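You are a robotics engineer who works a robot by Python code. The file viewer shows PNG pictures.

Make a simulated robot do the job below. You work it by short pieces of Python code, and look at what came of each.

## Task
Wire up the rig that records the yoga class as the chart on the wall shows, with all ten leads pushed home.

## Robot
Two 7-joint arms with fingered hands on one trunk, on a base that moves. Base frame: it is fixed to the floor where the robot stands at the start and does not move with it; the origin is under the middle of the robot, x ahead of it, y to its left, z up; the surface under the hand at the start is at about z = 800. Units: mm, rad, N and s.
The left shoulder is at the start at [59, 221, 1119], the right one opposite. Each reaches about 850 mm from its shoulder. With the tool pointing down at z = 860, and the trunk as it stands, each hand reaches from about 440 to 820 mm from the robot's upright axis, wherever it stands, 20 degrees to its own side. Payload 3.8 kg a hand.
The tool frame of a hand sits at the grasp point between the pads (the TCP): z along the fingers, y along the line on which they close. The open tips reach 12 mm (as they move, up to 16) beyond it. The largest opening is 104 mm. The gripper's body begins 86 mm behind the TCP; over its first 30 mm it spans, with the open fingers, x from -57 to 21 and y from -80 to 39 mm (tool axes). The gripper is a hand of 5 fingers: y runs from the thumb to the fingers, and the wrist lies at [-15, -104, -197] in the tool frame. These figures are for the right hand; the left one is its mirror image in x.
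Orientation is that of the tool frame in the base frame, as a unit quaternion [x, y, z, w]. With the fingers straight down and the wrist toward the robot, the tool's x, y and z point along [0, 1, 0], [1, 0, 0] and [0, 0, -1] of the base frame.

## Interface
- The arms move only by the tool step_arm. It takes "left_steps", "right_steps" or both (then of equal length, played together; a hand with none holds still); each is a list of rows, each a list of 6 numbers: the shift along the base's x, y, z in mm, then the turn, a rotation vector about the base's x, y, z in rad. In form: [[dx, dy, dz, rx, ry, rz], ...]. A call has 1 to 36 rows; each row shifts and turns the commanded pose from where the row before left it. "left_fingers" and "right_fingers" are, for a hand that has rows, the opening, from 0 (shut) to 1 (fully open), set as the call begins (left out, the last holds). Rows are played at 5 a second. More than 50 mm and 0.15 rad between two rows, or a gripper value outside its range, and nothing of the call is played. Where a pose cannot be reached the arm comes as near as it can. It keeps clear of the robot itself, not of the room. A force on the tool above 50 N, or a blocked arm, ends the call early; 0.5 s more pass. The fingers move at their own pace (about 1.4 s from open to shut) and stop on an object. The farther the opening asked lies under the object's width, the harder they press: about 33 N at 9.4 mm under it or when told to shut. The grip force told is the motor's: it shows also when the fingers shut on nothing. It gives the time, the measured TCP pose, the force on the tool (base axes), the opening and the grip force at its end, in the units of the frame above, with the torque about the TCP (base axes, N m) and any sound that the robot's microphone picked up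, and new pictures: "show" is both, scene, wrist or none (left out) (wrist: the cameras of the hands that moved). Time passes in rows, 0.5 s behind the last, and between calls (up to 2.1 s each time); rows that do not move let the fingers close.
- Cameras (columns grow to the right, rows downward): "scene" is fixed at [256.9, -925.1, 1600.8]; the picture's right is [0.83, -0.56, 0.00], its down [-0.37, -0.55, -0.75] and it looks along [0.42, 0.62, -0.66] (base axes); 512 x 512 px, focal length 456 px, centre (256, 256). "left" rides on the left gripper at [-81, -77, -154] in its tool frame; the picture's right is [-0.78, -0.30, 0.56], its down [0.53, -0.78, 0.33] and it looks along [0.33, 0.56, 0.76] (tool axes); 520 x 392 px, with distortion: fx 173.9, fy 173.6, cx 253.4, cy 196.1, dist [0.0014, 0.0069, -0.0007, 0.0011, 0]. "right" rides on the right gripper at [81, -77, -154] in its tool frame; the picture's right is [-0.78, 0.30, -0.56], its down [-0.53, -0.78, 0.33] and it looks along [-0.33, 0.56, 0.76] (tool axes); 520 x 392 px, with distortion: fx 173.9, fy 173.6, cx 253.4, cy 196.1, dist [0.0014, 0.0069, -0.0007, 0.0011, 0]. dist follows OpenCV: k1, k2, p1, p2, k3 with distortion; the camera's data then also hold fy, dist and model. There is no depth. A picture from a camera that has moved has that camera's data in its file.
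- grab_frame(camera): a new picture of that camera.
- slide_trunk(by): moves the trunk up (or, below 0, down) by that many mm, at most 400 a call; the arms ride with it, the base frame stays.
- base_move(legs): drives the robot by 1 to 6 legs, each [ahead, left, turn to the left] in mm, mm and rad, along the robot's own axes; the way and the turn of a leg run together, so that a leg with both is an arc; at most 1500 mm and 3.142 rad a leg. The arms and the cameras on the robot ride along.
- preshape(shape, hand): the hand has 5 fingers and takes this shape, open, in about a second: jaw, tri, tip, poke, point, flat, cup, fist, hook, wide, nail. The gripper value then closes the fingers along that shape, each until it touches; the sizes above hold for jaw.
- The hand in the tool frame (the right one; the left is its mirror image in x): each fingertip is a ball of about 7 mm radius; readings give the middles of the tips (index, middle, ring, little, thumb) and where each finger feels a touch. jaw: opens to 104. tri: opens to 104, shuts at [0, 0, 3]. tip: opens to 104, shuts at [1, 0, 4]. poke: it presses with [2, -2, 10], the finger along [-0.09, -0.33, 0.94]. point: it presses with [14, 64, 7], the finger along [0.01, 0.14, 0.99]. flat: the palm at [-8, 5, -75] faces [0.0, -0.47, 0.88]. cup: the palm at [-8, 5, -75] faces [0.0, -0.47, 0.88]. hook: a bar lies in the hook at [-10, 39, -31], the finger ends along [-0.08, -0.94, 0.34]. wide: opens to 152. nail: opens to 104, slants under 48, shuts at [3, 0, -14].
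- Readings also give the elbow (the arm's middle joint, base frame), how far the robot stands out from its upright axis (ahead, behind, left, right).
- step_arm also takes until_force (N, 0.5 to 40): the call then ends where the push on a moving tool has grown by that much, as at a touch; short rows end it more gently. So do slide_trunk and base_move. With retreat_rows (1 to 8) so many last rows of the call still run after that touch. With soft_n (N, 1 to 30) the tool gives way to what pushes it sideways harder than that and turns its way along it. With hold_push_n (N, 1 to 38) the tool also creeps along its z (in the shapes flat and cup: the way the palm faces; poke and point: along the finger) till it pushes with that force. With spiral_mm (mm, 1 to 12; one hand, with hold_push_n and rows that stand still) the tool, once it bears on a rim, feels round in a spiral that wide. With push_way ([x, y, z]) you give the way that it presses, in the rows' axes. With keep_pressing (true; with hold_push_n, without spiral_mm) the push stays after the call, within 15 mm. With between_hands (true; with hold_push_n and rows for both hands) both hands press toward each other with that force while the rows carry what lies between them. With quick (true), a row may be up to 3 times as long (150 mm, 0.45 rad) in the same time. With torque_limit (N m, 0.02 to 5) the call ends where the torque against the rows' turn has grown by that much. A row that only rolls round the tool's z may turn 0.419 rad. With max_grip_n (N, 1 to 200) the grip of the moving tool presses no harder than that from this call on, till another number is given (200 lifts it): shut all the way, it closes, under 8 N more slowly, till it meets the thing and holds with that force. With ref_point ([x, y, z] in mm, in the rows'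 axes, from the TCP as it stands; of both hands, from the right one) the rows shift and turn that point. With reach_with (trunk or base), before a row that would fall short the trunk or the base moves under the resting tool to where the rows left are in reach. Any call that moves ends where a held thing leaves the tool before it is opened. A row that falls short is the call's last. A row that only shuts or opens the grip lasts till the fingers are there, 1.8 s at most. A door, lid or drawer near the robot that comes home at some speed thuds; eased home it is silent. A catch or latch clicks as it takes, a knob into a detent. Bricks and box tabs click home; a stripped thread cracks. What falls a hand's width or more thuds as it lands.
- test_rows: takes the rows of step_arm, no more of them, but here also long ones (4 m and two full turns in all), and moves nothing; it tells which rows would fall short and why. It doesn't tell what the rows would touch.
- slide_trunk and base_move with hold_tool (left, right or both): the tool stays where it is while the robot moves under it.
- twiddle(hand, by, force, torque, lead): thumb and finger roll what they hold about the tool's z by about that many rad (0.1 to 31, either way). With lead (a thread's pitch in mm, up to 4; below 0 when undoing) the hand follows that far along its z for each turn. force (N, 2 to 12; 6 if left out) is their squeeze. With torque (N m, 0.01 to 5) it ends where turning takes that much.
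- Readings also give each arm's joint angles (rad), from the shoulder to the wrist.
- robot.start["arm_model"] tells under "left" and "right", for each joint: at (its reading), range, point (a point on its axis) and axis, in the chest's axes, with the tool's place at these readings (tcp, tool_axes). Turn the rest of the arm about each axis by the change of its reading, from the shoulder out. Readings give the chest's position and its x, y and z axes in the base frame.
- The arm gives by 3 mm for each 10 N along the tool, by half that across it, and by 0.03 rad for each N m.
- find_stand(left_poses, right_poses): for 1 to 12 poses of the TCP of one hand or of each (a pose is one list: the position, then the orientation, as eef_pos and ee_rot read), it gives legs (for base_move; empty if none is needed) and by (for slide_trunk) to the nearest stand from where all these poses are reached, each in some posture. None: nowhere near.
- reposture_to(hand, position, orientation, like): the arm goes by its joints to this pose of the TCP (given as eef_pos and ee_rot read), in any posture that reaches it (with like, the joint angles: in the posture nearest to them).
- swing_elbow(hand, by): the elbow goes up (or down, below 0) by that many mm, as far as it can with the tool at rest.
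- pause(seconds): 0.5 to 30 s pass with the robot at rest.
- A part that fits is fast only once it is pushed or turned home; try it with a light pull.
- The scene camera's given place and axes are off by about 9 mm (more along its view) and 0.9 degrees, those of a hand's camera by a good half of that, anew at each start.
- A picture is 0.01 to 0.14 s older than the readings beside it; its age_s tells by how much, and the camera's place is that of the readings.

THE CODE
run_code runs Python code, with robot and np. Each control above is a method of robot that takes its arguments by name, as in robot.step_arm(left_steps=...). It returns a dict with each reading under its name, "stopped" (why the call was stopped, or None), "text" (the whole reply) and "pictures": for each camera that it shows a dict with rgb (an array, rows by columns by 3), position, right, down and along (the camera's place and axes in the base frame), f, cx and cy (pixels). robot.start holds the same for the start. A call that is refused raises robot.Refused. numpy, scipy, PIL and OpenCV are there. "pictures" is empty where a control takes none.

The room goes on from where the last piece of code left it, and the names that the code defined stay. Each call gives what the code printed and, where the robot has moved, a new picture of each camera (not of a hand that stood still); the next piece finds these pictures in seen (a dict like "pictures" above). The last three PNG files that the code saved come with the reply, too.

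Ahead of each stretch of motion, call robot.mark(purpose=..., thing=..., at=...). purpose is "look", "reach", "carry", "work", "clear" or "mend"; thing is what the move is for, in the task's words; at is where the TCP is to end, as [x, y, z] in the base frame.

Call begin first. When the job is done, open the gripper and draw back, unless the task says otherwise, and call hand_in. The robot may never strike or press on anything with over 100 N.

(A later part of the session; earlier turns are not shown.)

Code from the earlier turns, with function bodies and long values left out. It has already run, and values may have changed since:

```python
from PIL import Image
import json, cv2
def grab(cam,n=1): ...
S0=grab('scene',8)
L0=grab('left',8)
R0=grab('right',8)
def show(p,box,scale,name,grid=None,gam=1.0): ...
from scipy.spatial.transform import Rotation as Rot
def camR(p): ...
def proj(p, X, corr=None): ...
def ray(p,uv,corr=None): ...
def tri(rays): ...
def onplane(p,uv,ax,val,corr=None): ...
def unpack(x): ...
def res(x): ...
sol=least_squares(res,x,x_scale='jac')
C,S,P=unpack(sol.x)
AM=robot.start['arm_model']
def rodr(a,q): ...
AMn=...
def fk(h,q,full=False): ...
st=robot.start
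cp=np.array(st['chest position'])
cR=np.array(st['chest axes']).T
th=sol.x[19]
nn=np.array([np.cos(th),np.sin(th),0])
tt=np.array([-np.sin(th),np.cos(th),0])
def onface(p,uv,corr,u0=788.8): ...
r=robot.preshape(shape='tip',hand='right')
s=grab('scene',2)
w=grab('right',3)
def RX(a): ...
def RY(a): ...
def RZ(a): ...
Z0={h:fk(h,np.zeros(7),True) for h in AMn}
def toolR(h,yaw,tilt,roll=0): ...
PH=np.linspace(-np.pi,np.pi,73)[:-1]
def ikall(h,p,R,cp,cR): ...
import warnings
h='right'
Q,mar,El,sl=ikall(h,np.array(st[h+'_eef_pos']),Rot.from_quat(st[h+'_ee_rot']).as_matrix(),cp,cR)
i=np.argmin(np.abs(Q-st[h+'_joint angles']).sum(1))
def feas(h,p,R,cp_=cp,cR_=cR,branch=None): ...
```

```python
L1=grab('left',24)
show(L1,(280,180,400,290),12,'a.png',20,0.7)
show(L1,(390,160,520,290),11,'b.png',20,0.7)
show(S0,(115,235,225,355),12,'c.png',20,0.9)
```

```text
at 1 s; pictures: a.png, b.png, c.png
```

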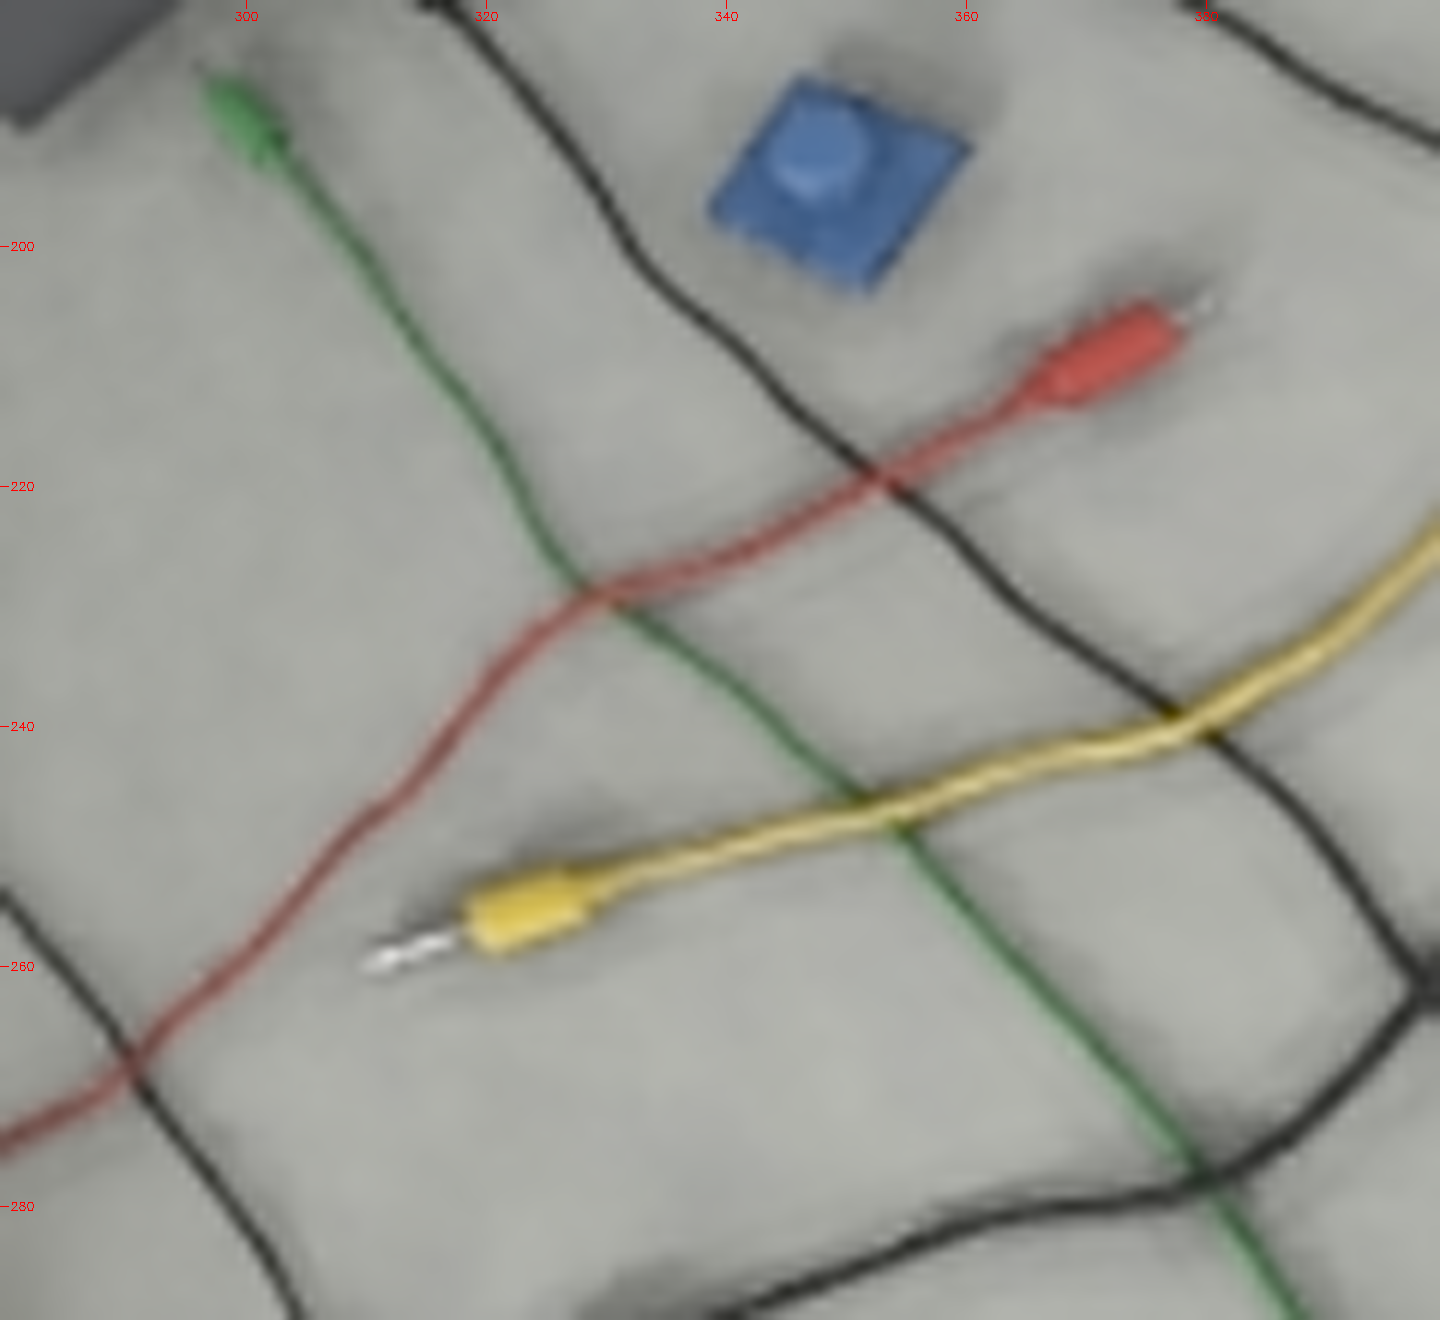

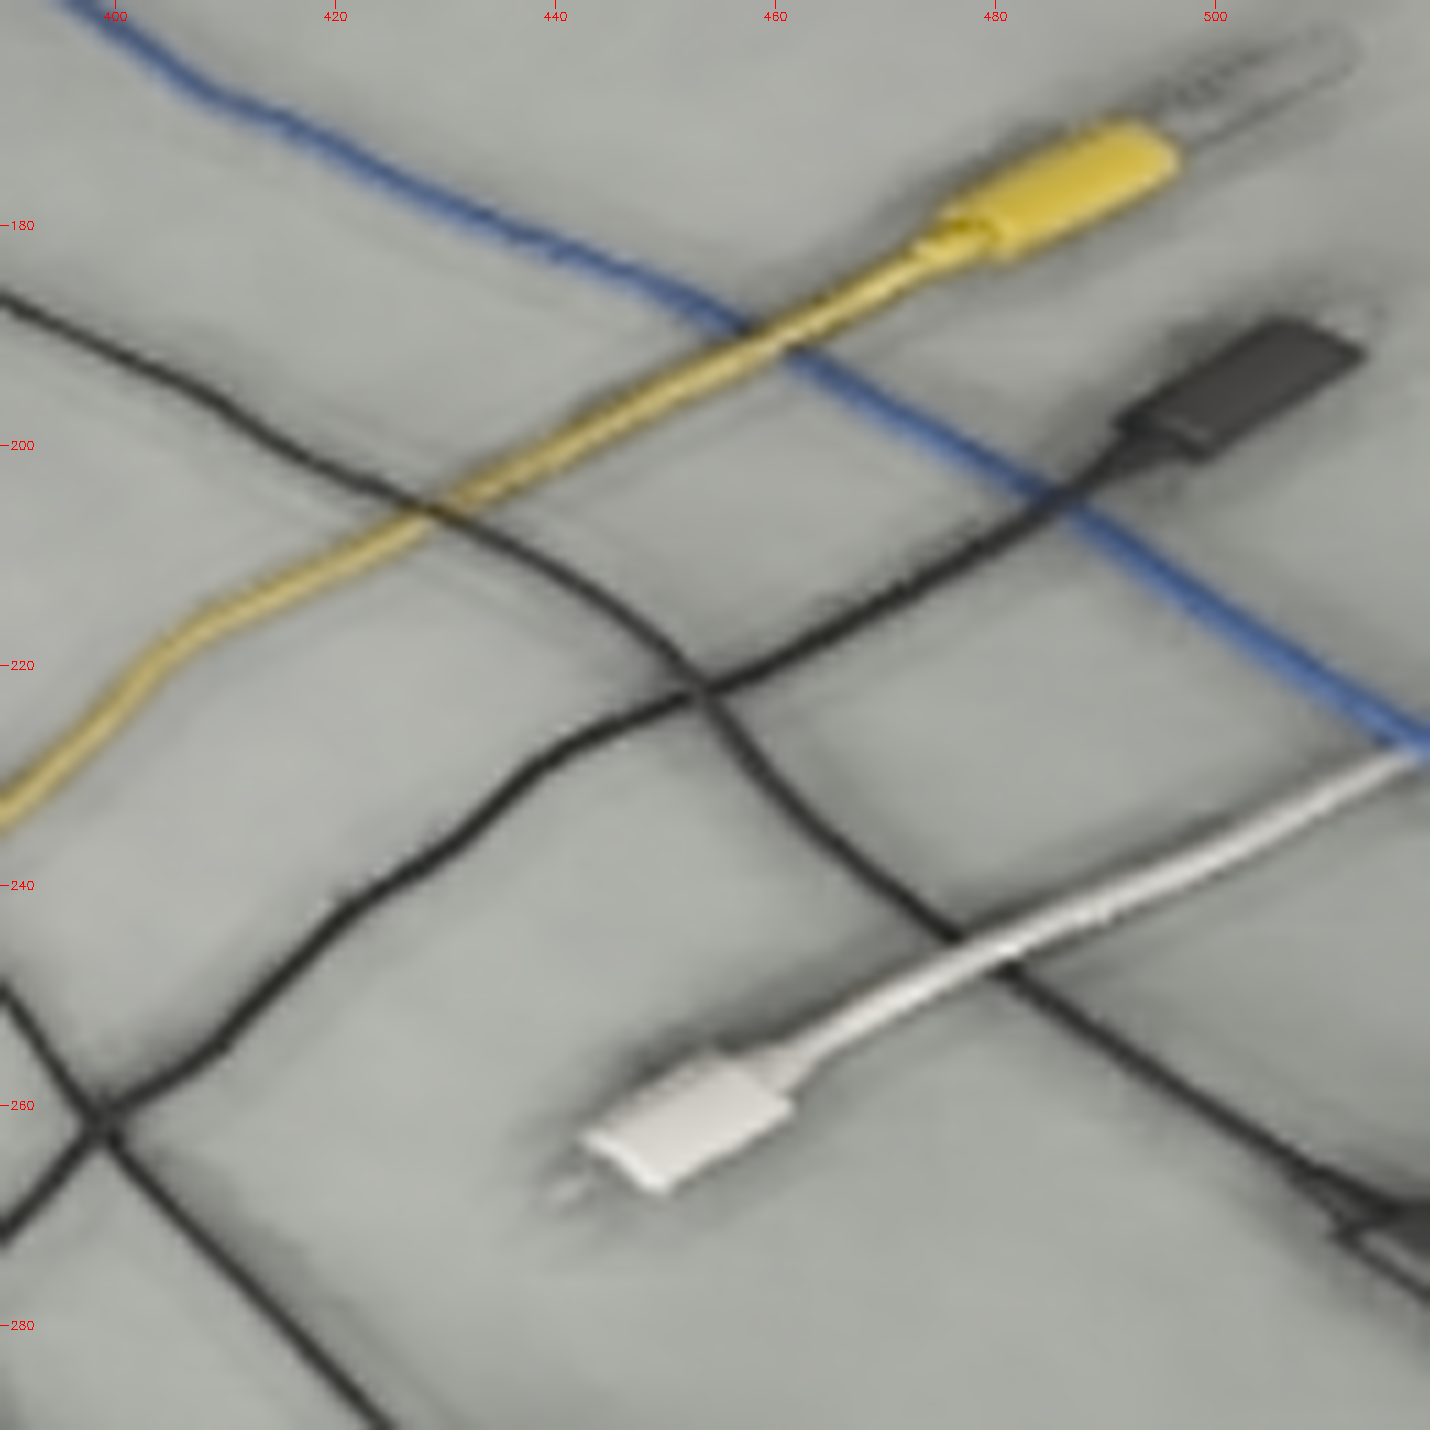

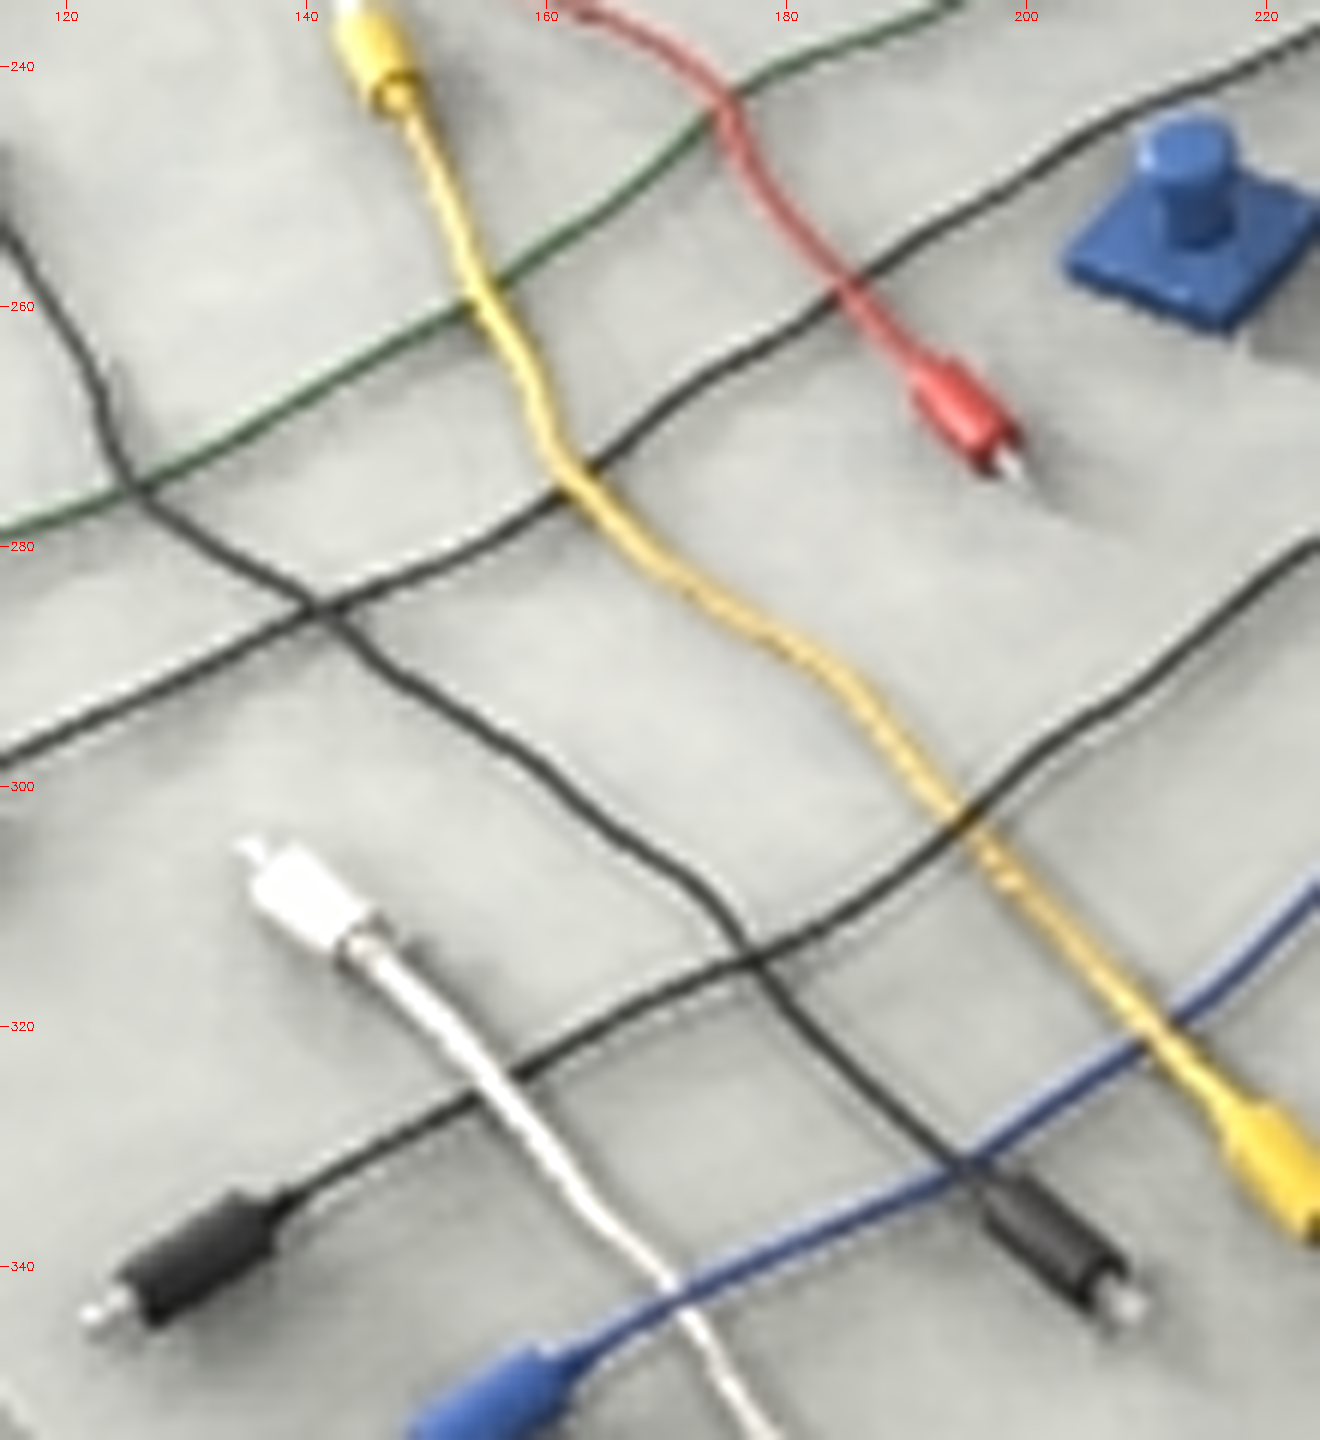

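```python
last=r
def cur(h,rr=None):
    rr=rr or last
    return np.array(rr[h+'_eef_pos'],float),Rot.from_quat(rr[h+'_ee_rot']).as_matrix()
def rows_to(p0,R0,wps):
    rows=[]
    for p,R in wps:
        rows.append(list(np.array(p,float)-p0)+list(Rot.from_matrix(R@R0.T).as_rotvec())); p0=np.array(p,float);R0=R
    return rows
D=np.radians
def test(h,wps):
    p0,R0=cur(h); t=robot.test_rows(**{h+'_steps':rows_to(p0,R0,wps)}); return t['text']
h='right'
for X,Y,yaw in [(420,-300,-90),(370,-300,-90),(480,-250,-90),(450,-100,-90),(350,-250,180),(350,0,180),(450,0,180),(480,100,135),(400,100,90),(400,-200,210),(400,-200,240),(700,-300,0),(700,-100,0)]:
    mid=(90+yaw)/2
    print(X,Y,yaw,test(h,[([500,-300,1000],toolR(h,D(mid),D(30))),([X,Y,900],toolR(h,D(yaw),D(30))),([X,Y,812],toolR(h,D(yaw),D(30)))]))
```

```text
420 -300 -90 right hand would fall short: row 2, 3 (row 2: joint 6, 7 at its end (1 is at the shoulder); short by 107.0 mm and 1.292 rad; another posture of the arm reaches the last pose; with reach_with the robot looks for a place from which the rows are in reach)
right fingertips at the last pose, as now bent (base frame): [[362.0, -303.0, 804.0], [424.0, -272.0, 838.0], [428.0, -254.0, 837.0], [430.0, -242.0, 836.0], [479.0, -301.0, 804.0]]
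370 -300 -90 right hand would fall short: row 2, 3 (row 2: joint 6, 7 at its end (1 is at the shoulder); short by 139.0 mm and 1.326 rad; another posture of the arm reaches the last pose; with reach_with the robot looks for a place from which the rows are in reach)
right fingertips at the last pose, as now bent (base frame): [[312.0, -303.0, 804.0], [374.0, -272.0, 838.0], [378.0, -254.0, 837.0], [380.0, -242.0, 836.0], [429.0, -301.0, 804.0]]
480 -250 -90 right hand would fall short: row 2, 3 (row 2: joint 6, 7 at its end (1 is at the shoulder); short by 95.0 mm and 1.292 rad; another posture of the arm reaches the last pose; with reach_with the robot looks for a place from which the rows are in reach)
right fingertips at the last pose, as now bent (base frame): [[422.0, -253.0, 804.0], [484.0, -222.0, 838.0], [488.0, -204.0, 837.0], [490.0, -192.0, 836.0], [539.0, -251.0, 804.0]]
450 -100 -90 right hand would fall short: row 2, 3 (row 2: joint 6, 7 at its end (1 is at the shoulder); short by 199.0 mm and 1.379 rad; another posture of the arm reaches the last pose; with reach_with the robot looks for a place from which the rows are in reach)
right fingertips at the last pose, as now bent (base frame): [[392.0, -103.0, 804.0], [454.0, -72.0, 838.0], [458.0, -54.0, 837.0], [460.0, -42.0, 836.0], [509.0, -101.0, 804.0]]
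350 -250 180 every row is in reach
right fingertips at the last pose, as now bent (base frame): [[348.0, -192.0, 804.0], [379.0, -254.0, 838.0], [397.0, -258.0, 837.0], [409.0, -259.0, 836.0], [349.0, -309.0, 804.0]]
350 0 180 every row is in reach
right fingertips at the last pose, as now bent (base frame): [[348.0, 58.0, 804.0], [379.0, -4.0, 838.0], [397.0, -8.0, 837.0], [409.0, -9.0, 836.0], [349.0, -59.0, 804.0]]
450 0 180 every row is in reach
right fingertips at the last pose, as now bent (base frame): [[448.0, 58.0, 804.0], [479.0, -4.0, 838.0], [497.0, -8.0, 837.0], [509.0, -9.0, 836.0], [449.0, -59.0, 804.0]]
480 100 135 every row is in reach
right fingertips at the last pose, as now bent (base frame): [[520.0, 142.0, 804.0], [498.0, 76.0, 838.0], [508.0, 61.0, 837.0], [515.0, 52.0, 836.0], [438.0, 59.0, 804.0]]
400 100 90 every row is in reach
right fingertips at the last pose, as now bent (base frame): [[458.0, 102.0, 804.0], [396.0, 71.0, 838.0], [392.0, 53.0, 837.0], [391.0, 41.0, 836.0], [341.0, 101.0, 804.0]]
400 -200 210 every row is in reach
right fingertips at the last pose, as now bent (base frame): [[369.0, -151.0, 804.0], [427.0, -189.0, 838.0], [445.0, -184.0, 837.0], [456.0, -179.0, 836.0], [429.0, -252.0, 804.0]]
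400 -200 240 right hand would fall short: row 3 (row 3: joint 1, 2 at its end (1 is at the shoulder); short by 78.0 mm and 0.0 rad; another posture of the arm reaches the last pose; with reach_with the robot looks for a place from which the rows are in reach)
right fingertips at the last pose, as now bent (base frame): [[349.0, -173.0, 804.0], [418.0, -177.0, 838.0], [431.0, -164.0, 837.0], [438.0, -154.0, 836.0], [451.0, -231.0, 804.0]]
700 -300 0 every row is in reach
right fingertips at the last pose, as now bent (base frame): [[703.0, -358.0, 804.0], [672.0, -296.0, 838.0], [654.0, -292.0, 837.0], [642.0, -291.0, 836.0], [701.0, -241.0, 804.0]]
700 -100 0 every row is in reach
right fingertips at the last pose, as now bent (base frame): [[703.0, -158.0, 804.0], [672.0, -96.0, 838.0], [654.0, -92.0, 837.0], [642.0, -91.0, 836.0], [701.0, -41.0, 804.0]]
at 1 s; pictures: scene
```

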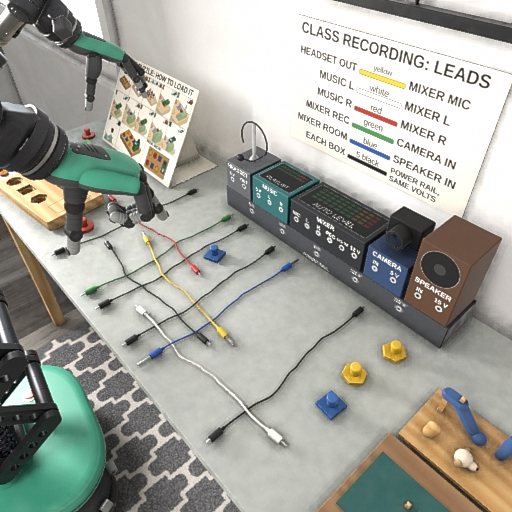

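```python
show(L1,(330,310,520,392),7,'a.png',20,0.5)
show(S0,(0,270,130,470),6,'b.png',20,0.6)
for uv in [(375,385),(447,374),(466,372)]:
    print(uv,[onplane(L1,uv,2,z,C['left']) for z in(500,600,700,800)])
for uv in [(230+490/4,1530/4),(230+1160/4,1268/4),(230+800/4,1410/4)]:
    X=onplane(L0,uv,2,808,C['left']); print('edge',X,X@nn,X@tt)
for uv in [(0,1080/5),(600/5,1230/5),(1130/5,1360/5)]:
    X=onplane(R0,uv,2,808,C['right']); print('edge',X,X@nn,X@tt)
def uvz(X): return np.array([X@nn,X@tt,X[2]])
for k,uv in {'blue knob':(214.5,256),'blue2':(331,405),'yel1':(354.5,375),'yel2':(395,352),'redknob':(87,226),'boardcorner':(104,201),'boardc2':(51,228)}.items():
    print(k,uvz(onplane(S0,uv,2,813,C['scene'])))
```

```text
(375, 385) [array([179.41, 116.15, 500.  ]), array([210.29,  91.65, 600.  ]), array([241.16,  67.14, 700.  ]), array([272.04,  42.64, 800.  ])]
(447, 374) [array([180.05, -81.72, 500.  ]), array([210.85, -83.16, 600.  ]), array([241.65, -84.59, 700.  ]), array([272.45, -86.02, 800.  ])]
(466, 372) [array([ 179.38, -124.2 ,  500.  ]), array([ 210.26, -120.68,  600.  ]), array([ 241.14, -117.16,  700.  ]), array([ 272.02, -113.64,  800.  ])]
edge [283.47  81.59 808.  ] 292.1718296347115 40.57424621571066
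edge [ 326.8  -231.26  808.  ] 290.70930739608195 -275.26133630672024
edge [304.05 -83.98 808.  ] 289.06875042406983 -126.24667628197574
edge [ 309.22 -137.18  808.  ] 286.6486041140455 -179.6377472124283
edge [ 338.38 -344.75  808.  ] 286.071709865894 -389.251355923709
edge [ 387.44 -649.42  808.  ] 291.44180200669445 -697.7963258940906
blue knob [ 619.64 -242.9   813.  ]
blue2 [ 524.63 -713.57  813.  ]
yel1 [ 607.46 -701.99  813.  ]
yel2 [ 711.36 -723.14  813.  ]
redknob [437.73  89.68 813.  ]
boardcorner [529.18 164.6  813.  ]
boardc2 [361.05 148.43 813.  ]
at 1 s; pictures: a.png, b.png
```

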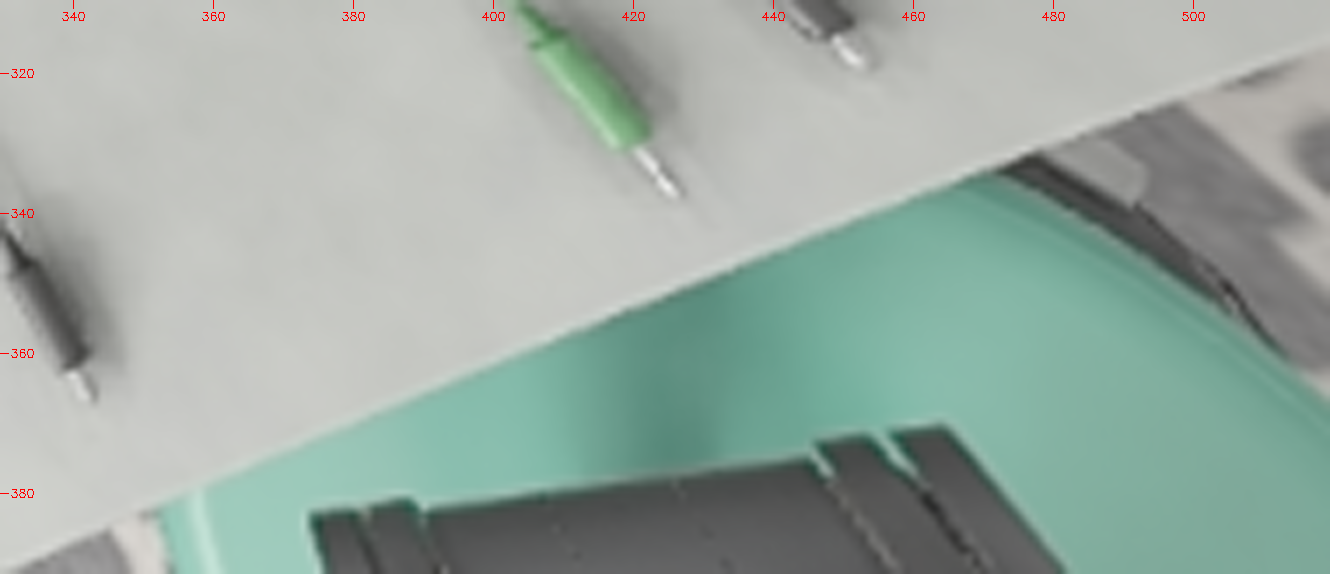

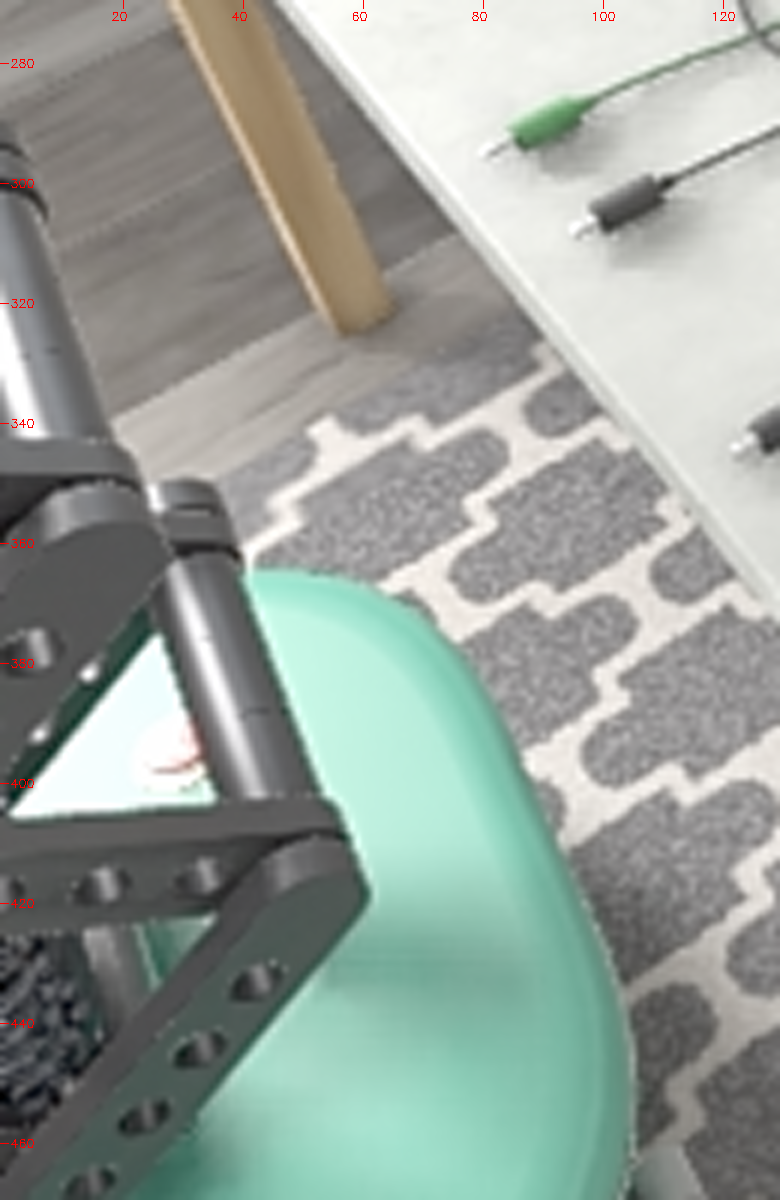

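```python
def W(u,v,z): return nn*u+tt*v+np.array([0,0,z])
def base_pose(rr=None):
    rr=rr or last
    cRr=np.array(rr['chest axes']); hd=np.arctan2(-cRr[1][0],cRr[1][1])
    return np.array(rr['robot x, y, heading'][:2]),hd
def leg_to(u,v,hd1):
    b,hd=base_pose(); d=W(u,v,0)[:2]-b; dth=hd1-hd
    a=-(hd+dth/2); return [float(d[0]*np.cos(a)-d[1]*np.sin(a)),float(d[0]*np.sin(a)+d[1]*np.cos(a)),float(dth)]
def brief(r,hs=('right',)):
    print('t',r['time'],'stopped',r['stopped'])
    for h in hs:
        p=np.array(r[h+'_eef_pos']); print(h,p,'uvz',uvz(p),'F',r[h+'_force'],'T',r[h+'_torque'],'gap',r[h+'_finger_gap'],'grip',r[h+'_finger_force'],'q',r[h+'_joint angles'],'elbow',r[h+'_elbow'])
    known=('time','left_','right_','trunk travel','robot x','stands out','chest ')
    for l in r['text'].split('\n'):
        if not l.startswith(known): print('  >',l)
leg=leg_to(55,50,th); print(leg)
robot.mark(purpose='reach',thing='black lead',at=[775,-215,815])
last=robot.base_move(legs=[leg]); print(last['text'])
S1=grab('scene',4); L2=grab('left',16); R2=grab('right',8)
```

```text
[49.73286406818601, 51.388635554964836, 0.14227503359340837]
time: 2.6
left_eef_pos: [568.9, 114.2, 1199.0]
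left_ee_rot: [0.655, 0.755, 0.0, 0.0]
left_force: [-0.5, 0.8, 1.6]
left_torque: [0.05, -0.01, 0.0]
left_finger_gap: 103.7
left_finger_force: 0.1
left_shape: jaw
left_fingertips: [[-6.2, 58.3, 3.5], [10.5, 58.4, 4.5], [28.2, 59.7, -0.6], [43.4, 56.9, -18.8], [0.0, -58.8, 1.6]]
left_joint angles: [2.126, 0.279, -1.236, 1.45, -1.859, 1.791, -2.046]
left_elbow: [329.8, 370.6, 1235.5]
right_eef_pos: [473.1, -360.4, 1234.7]
right_ee_rot: [0.655, 0.755, -0.001, 0.001]
right_force: [-0.5, -0.2, 0.0]
right_torque: [0.07, 0.02, 0.01]
right_finger_gap: 104.1
right_finger_force: 0.0
right_shape: tip
right_fingertips: [[0.3, 57.6, 2.7], [-9.4, -4.0, -47.6], [-24.5, -6.8, -54.8], [-34.8, -8.1, -61.2], [0.3, -60.7, 1.4]]
right_joint angles: [0.574, 1.627, 0.555, 1.709, 1.67, -1.871, 0.175]
right_elbow: [186.8, -439.9, 1158.1]
trunk travel left (down, up): [-200.0, 256.0]
robot x, y, heading: [44.4, 59.6, 0.144]
stands out: [602.0, 362.0, 347.0, 569.0]
chest position: [66.1, 57.3, 1131.8]
chest axes: [[0.9753, 0.1399, -0.1711], [-0.1418, 0.9899, 0.001], [0.1695, 0.0233, 0.9853]]
at 3 s; pictures: scene, right, left
```

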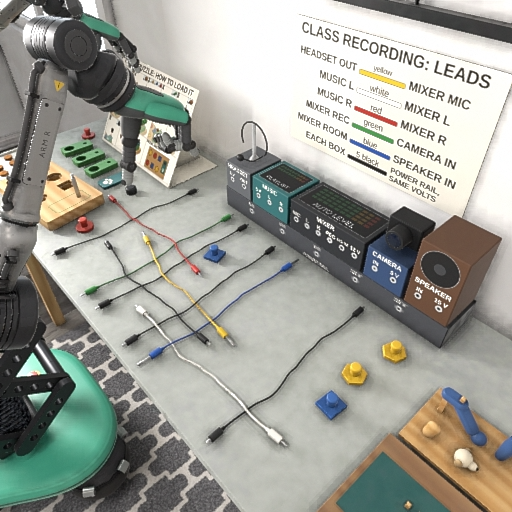

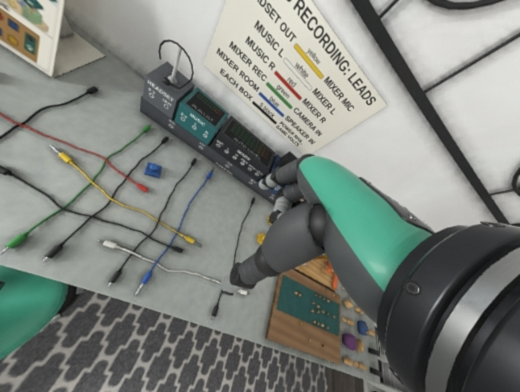

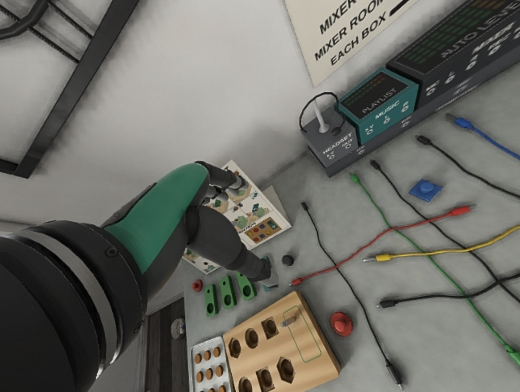

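```python
from scipy.interpolate import PchipInterpolator, CubicSpline
def params(h,R):
    """yaw,tilt,roll for the nominal tilt-less decomposition (roll taken as 0 by default)"""
    y=R[:,1]; s=1 if h=='right' else -1
    a=np.cross([0,0,1.],y)*s; yaw=np.arctan2(a[1],a[0]); return yaw
def path_rows(h,wps,p0=None,R0=None,vmax=40,wmax=0.125,nmin=3,ease=True):
    """wps: list of (pos,R). smooth path, rows for step_arm"""
    if p0 is None: p0,R0=cur(h)
    Ps=[np.array(p0,float)]+[np.array(w[0],float) for w in wps]; Rs=[R0]+[w[1] for w in wps]
    seg=[max(np.linalg.norm(Ps[i+1]-Ps[i])/vmax,Rot.from_matrix(Rs[i+1]@Rs[i].T).magnitude()/wmax,1e-3) for i in range(len(wps))]
    s=np.r_[0,np.cumsum(seg)]
    fp=PchipInterpolator(s,np.array(Ps)) if len(wps)>1 else (lambda x: Ps[0]+np.outer(x/s[-1],Ps[1]-Ps[0]))
    from scipy.spatial.transform import Slerp
    fr=Slerp(s,Rot.from_matrix(np.array(Rs)))
    n=max(nmin,int(np.ceil(s[-1]+(2 if ease else 0))))
    while True:
        w=np.ones(n)
        if ease:
            for i,f in enumerate((0.35,0.7)):
                if n>2*i+1: w[i]=min(w[i],f); w[-1-i]=min(w[-1-i],f)
        x=np.clip(np.r_[0,np.cumsum(w)]/w.sum()*s[-1],0,s[-1])
        PP=fp(x); RR=fr(x)
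        rows=np.c_[np.diff(PP,axis=0),(RR[1:]*RR[:-1].inv()).as_rotvec()]
        if np.linalg.norm(rows[:,:3],axis=1).max()<49 and np.linalg.norm(rows[:,3:],axis=1).max()<0.147: return rows.tolist()
        n+=1
def step(h,rows,fingers=None,**kw):
    global last
    a={h+'_steps':rows}
    if fingers is not None: a[h+'_fingers']=float(fingers)
    last=robot.step_arm(**a,**kw); brief(last,(h,)); return last
def chk(h,rows):
    t=robot.test_rows(**{h+'_steps':rows[:36]})['text'].split('\n')[0]; print(len(rows),t); return 'every row is in reach' in t
def go(h,wps,fingers=None,vmax=40,wmax=0.125,nmin=3,force=False,**kw):
    rows=path_rows(h,wps,vmax=vmax,wmax=wmax,nmin=nmin)
    if not chk(h,rows) and not force: print('NOT MOVED'); return None
    while len(rows)>36:
        step(h,rows[:36],fingers,**kw); rows=rows[36:]
        if last['stopped']: return last
    return step(h,rows,fingers,**kw)
TILT=D(30)
h='right'
Rk=toolR(h,th,TILT)
tgt=P['K3f']-nn*45+[0,0,85]
robot.mark(purpose='reach',thing='black lead',at=[float(v) for v in tgt])
go(h,[(tgt,Rk)],fingers=0.34)
Ra=grab('right',8); Sa=grab('scene',3)
show(Ra,(0,0,320,300),5,'a.png',20,0.8)
```

```text
16 every row is in reach
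t 6.3 stopped None
right [ 730.5 -221.2  903.4] uvz [ 691.75 -322.55  903.4 ] F [-0.6, 0.3, 0.0] T [0.0, 0.02, 0.0] gap 34.1 grip 0.0 q [-0.881, 2.396, 0.67, 1.613, 1.1, -1.227, 2.723] elbow [371.4, -309.1, 1210.1]
  > right joints allow a turn about the tool's z of: [0.873, -6.283]
at 6 s; pictures: scene, right, left, a.png
```

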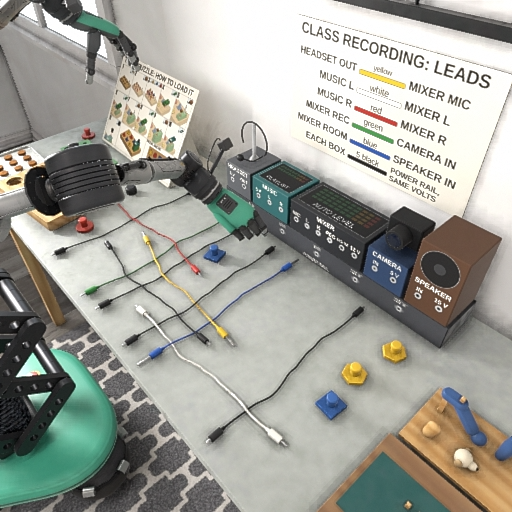

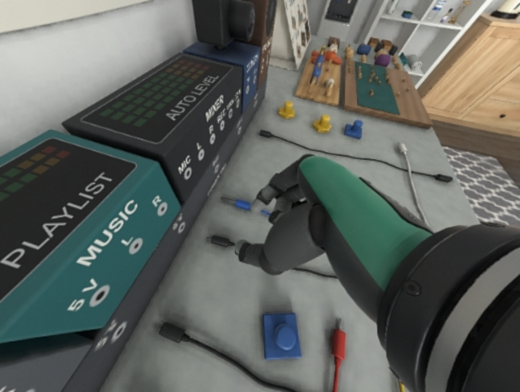

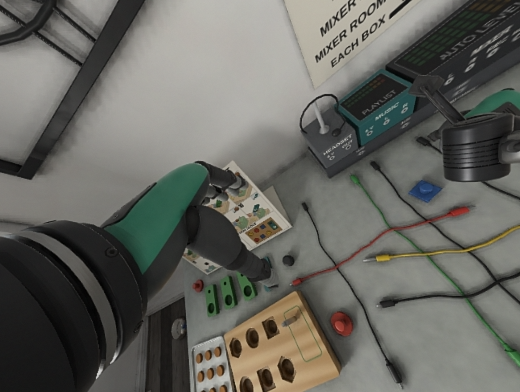

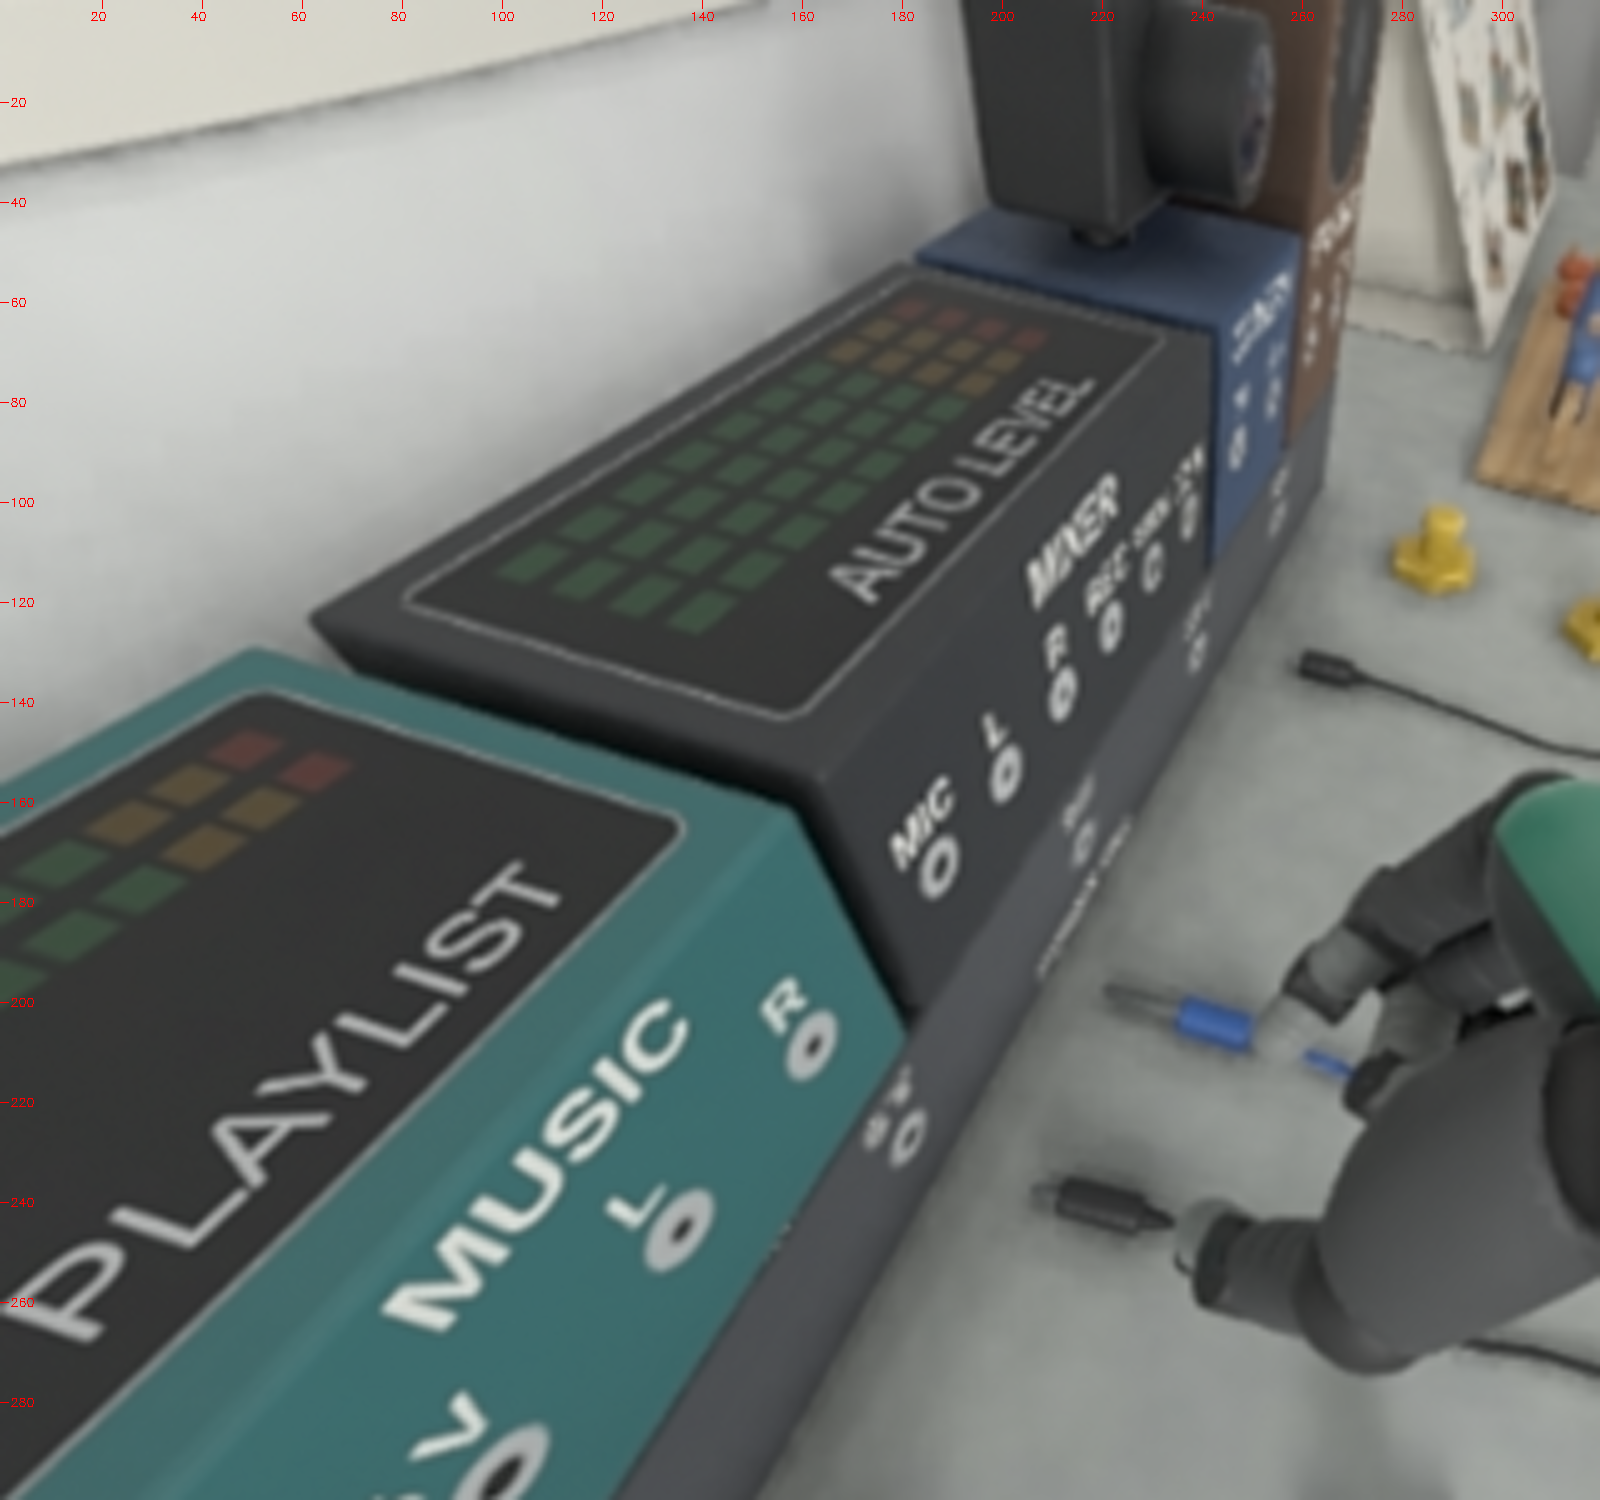

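```python
U0=788.8
def rect(p,corr,v0,v1,z0,z1,res=0.5,u=None):
    u=U0 if u is None else u
    vs=np.arange(v0,v1,-res); zs=np.arange(z0,z1,-res)
    V,Z=np.meshgrid(vs,zs); X=nn*u+V.reshape(-1,1)*tt+Z.reshape(-1,1)*np.array([0,0,1.])
    uv=proj(p,X,corr)-0.5
    return cv2.remap(p['rgb'].astype(np.float32),uv[:,0].reshape(V.shape).astype(np.float32),uv[:,1].reshape(V.shape).astype(np.float32),cv2.INTER_CUBIC)
def save(a,name,gam=1):
    Image.fromarray(np.clip(255*(np.clip(a,0,255)/255.)**gam,0,255).astype(np.uint8)).save(name)
ims=[rect(p,C[c],-80,-790,960,810,0.45) for p,c in[(S0,'scene'),(L0,'left'),(L2,'left'),(R0,'right'),(Ra,'right')]]
save(np.vstack(ims),'a.png',0.8)
```

```text
at 6 s; pictures: a.png
```

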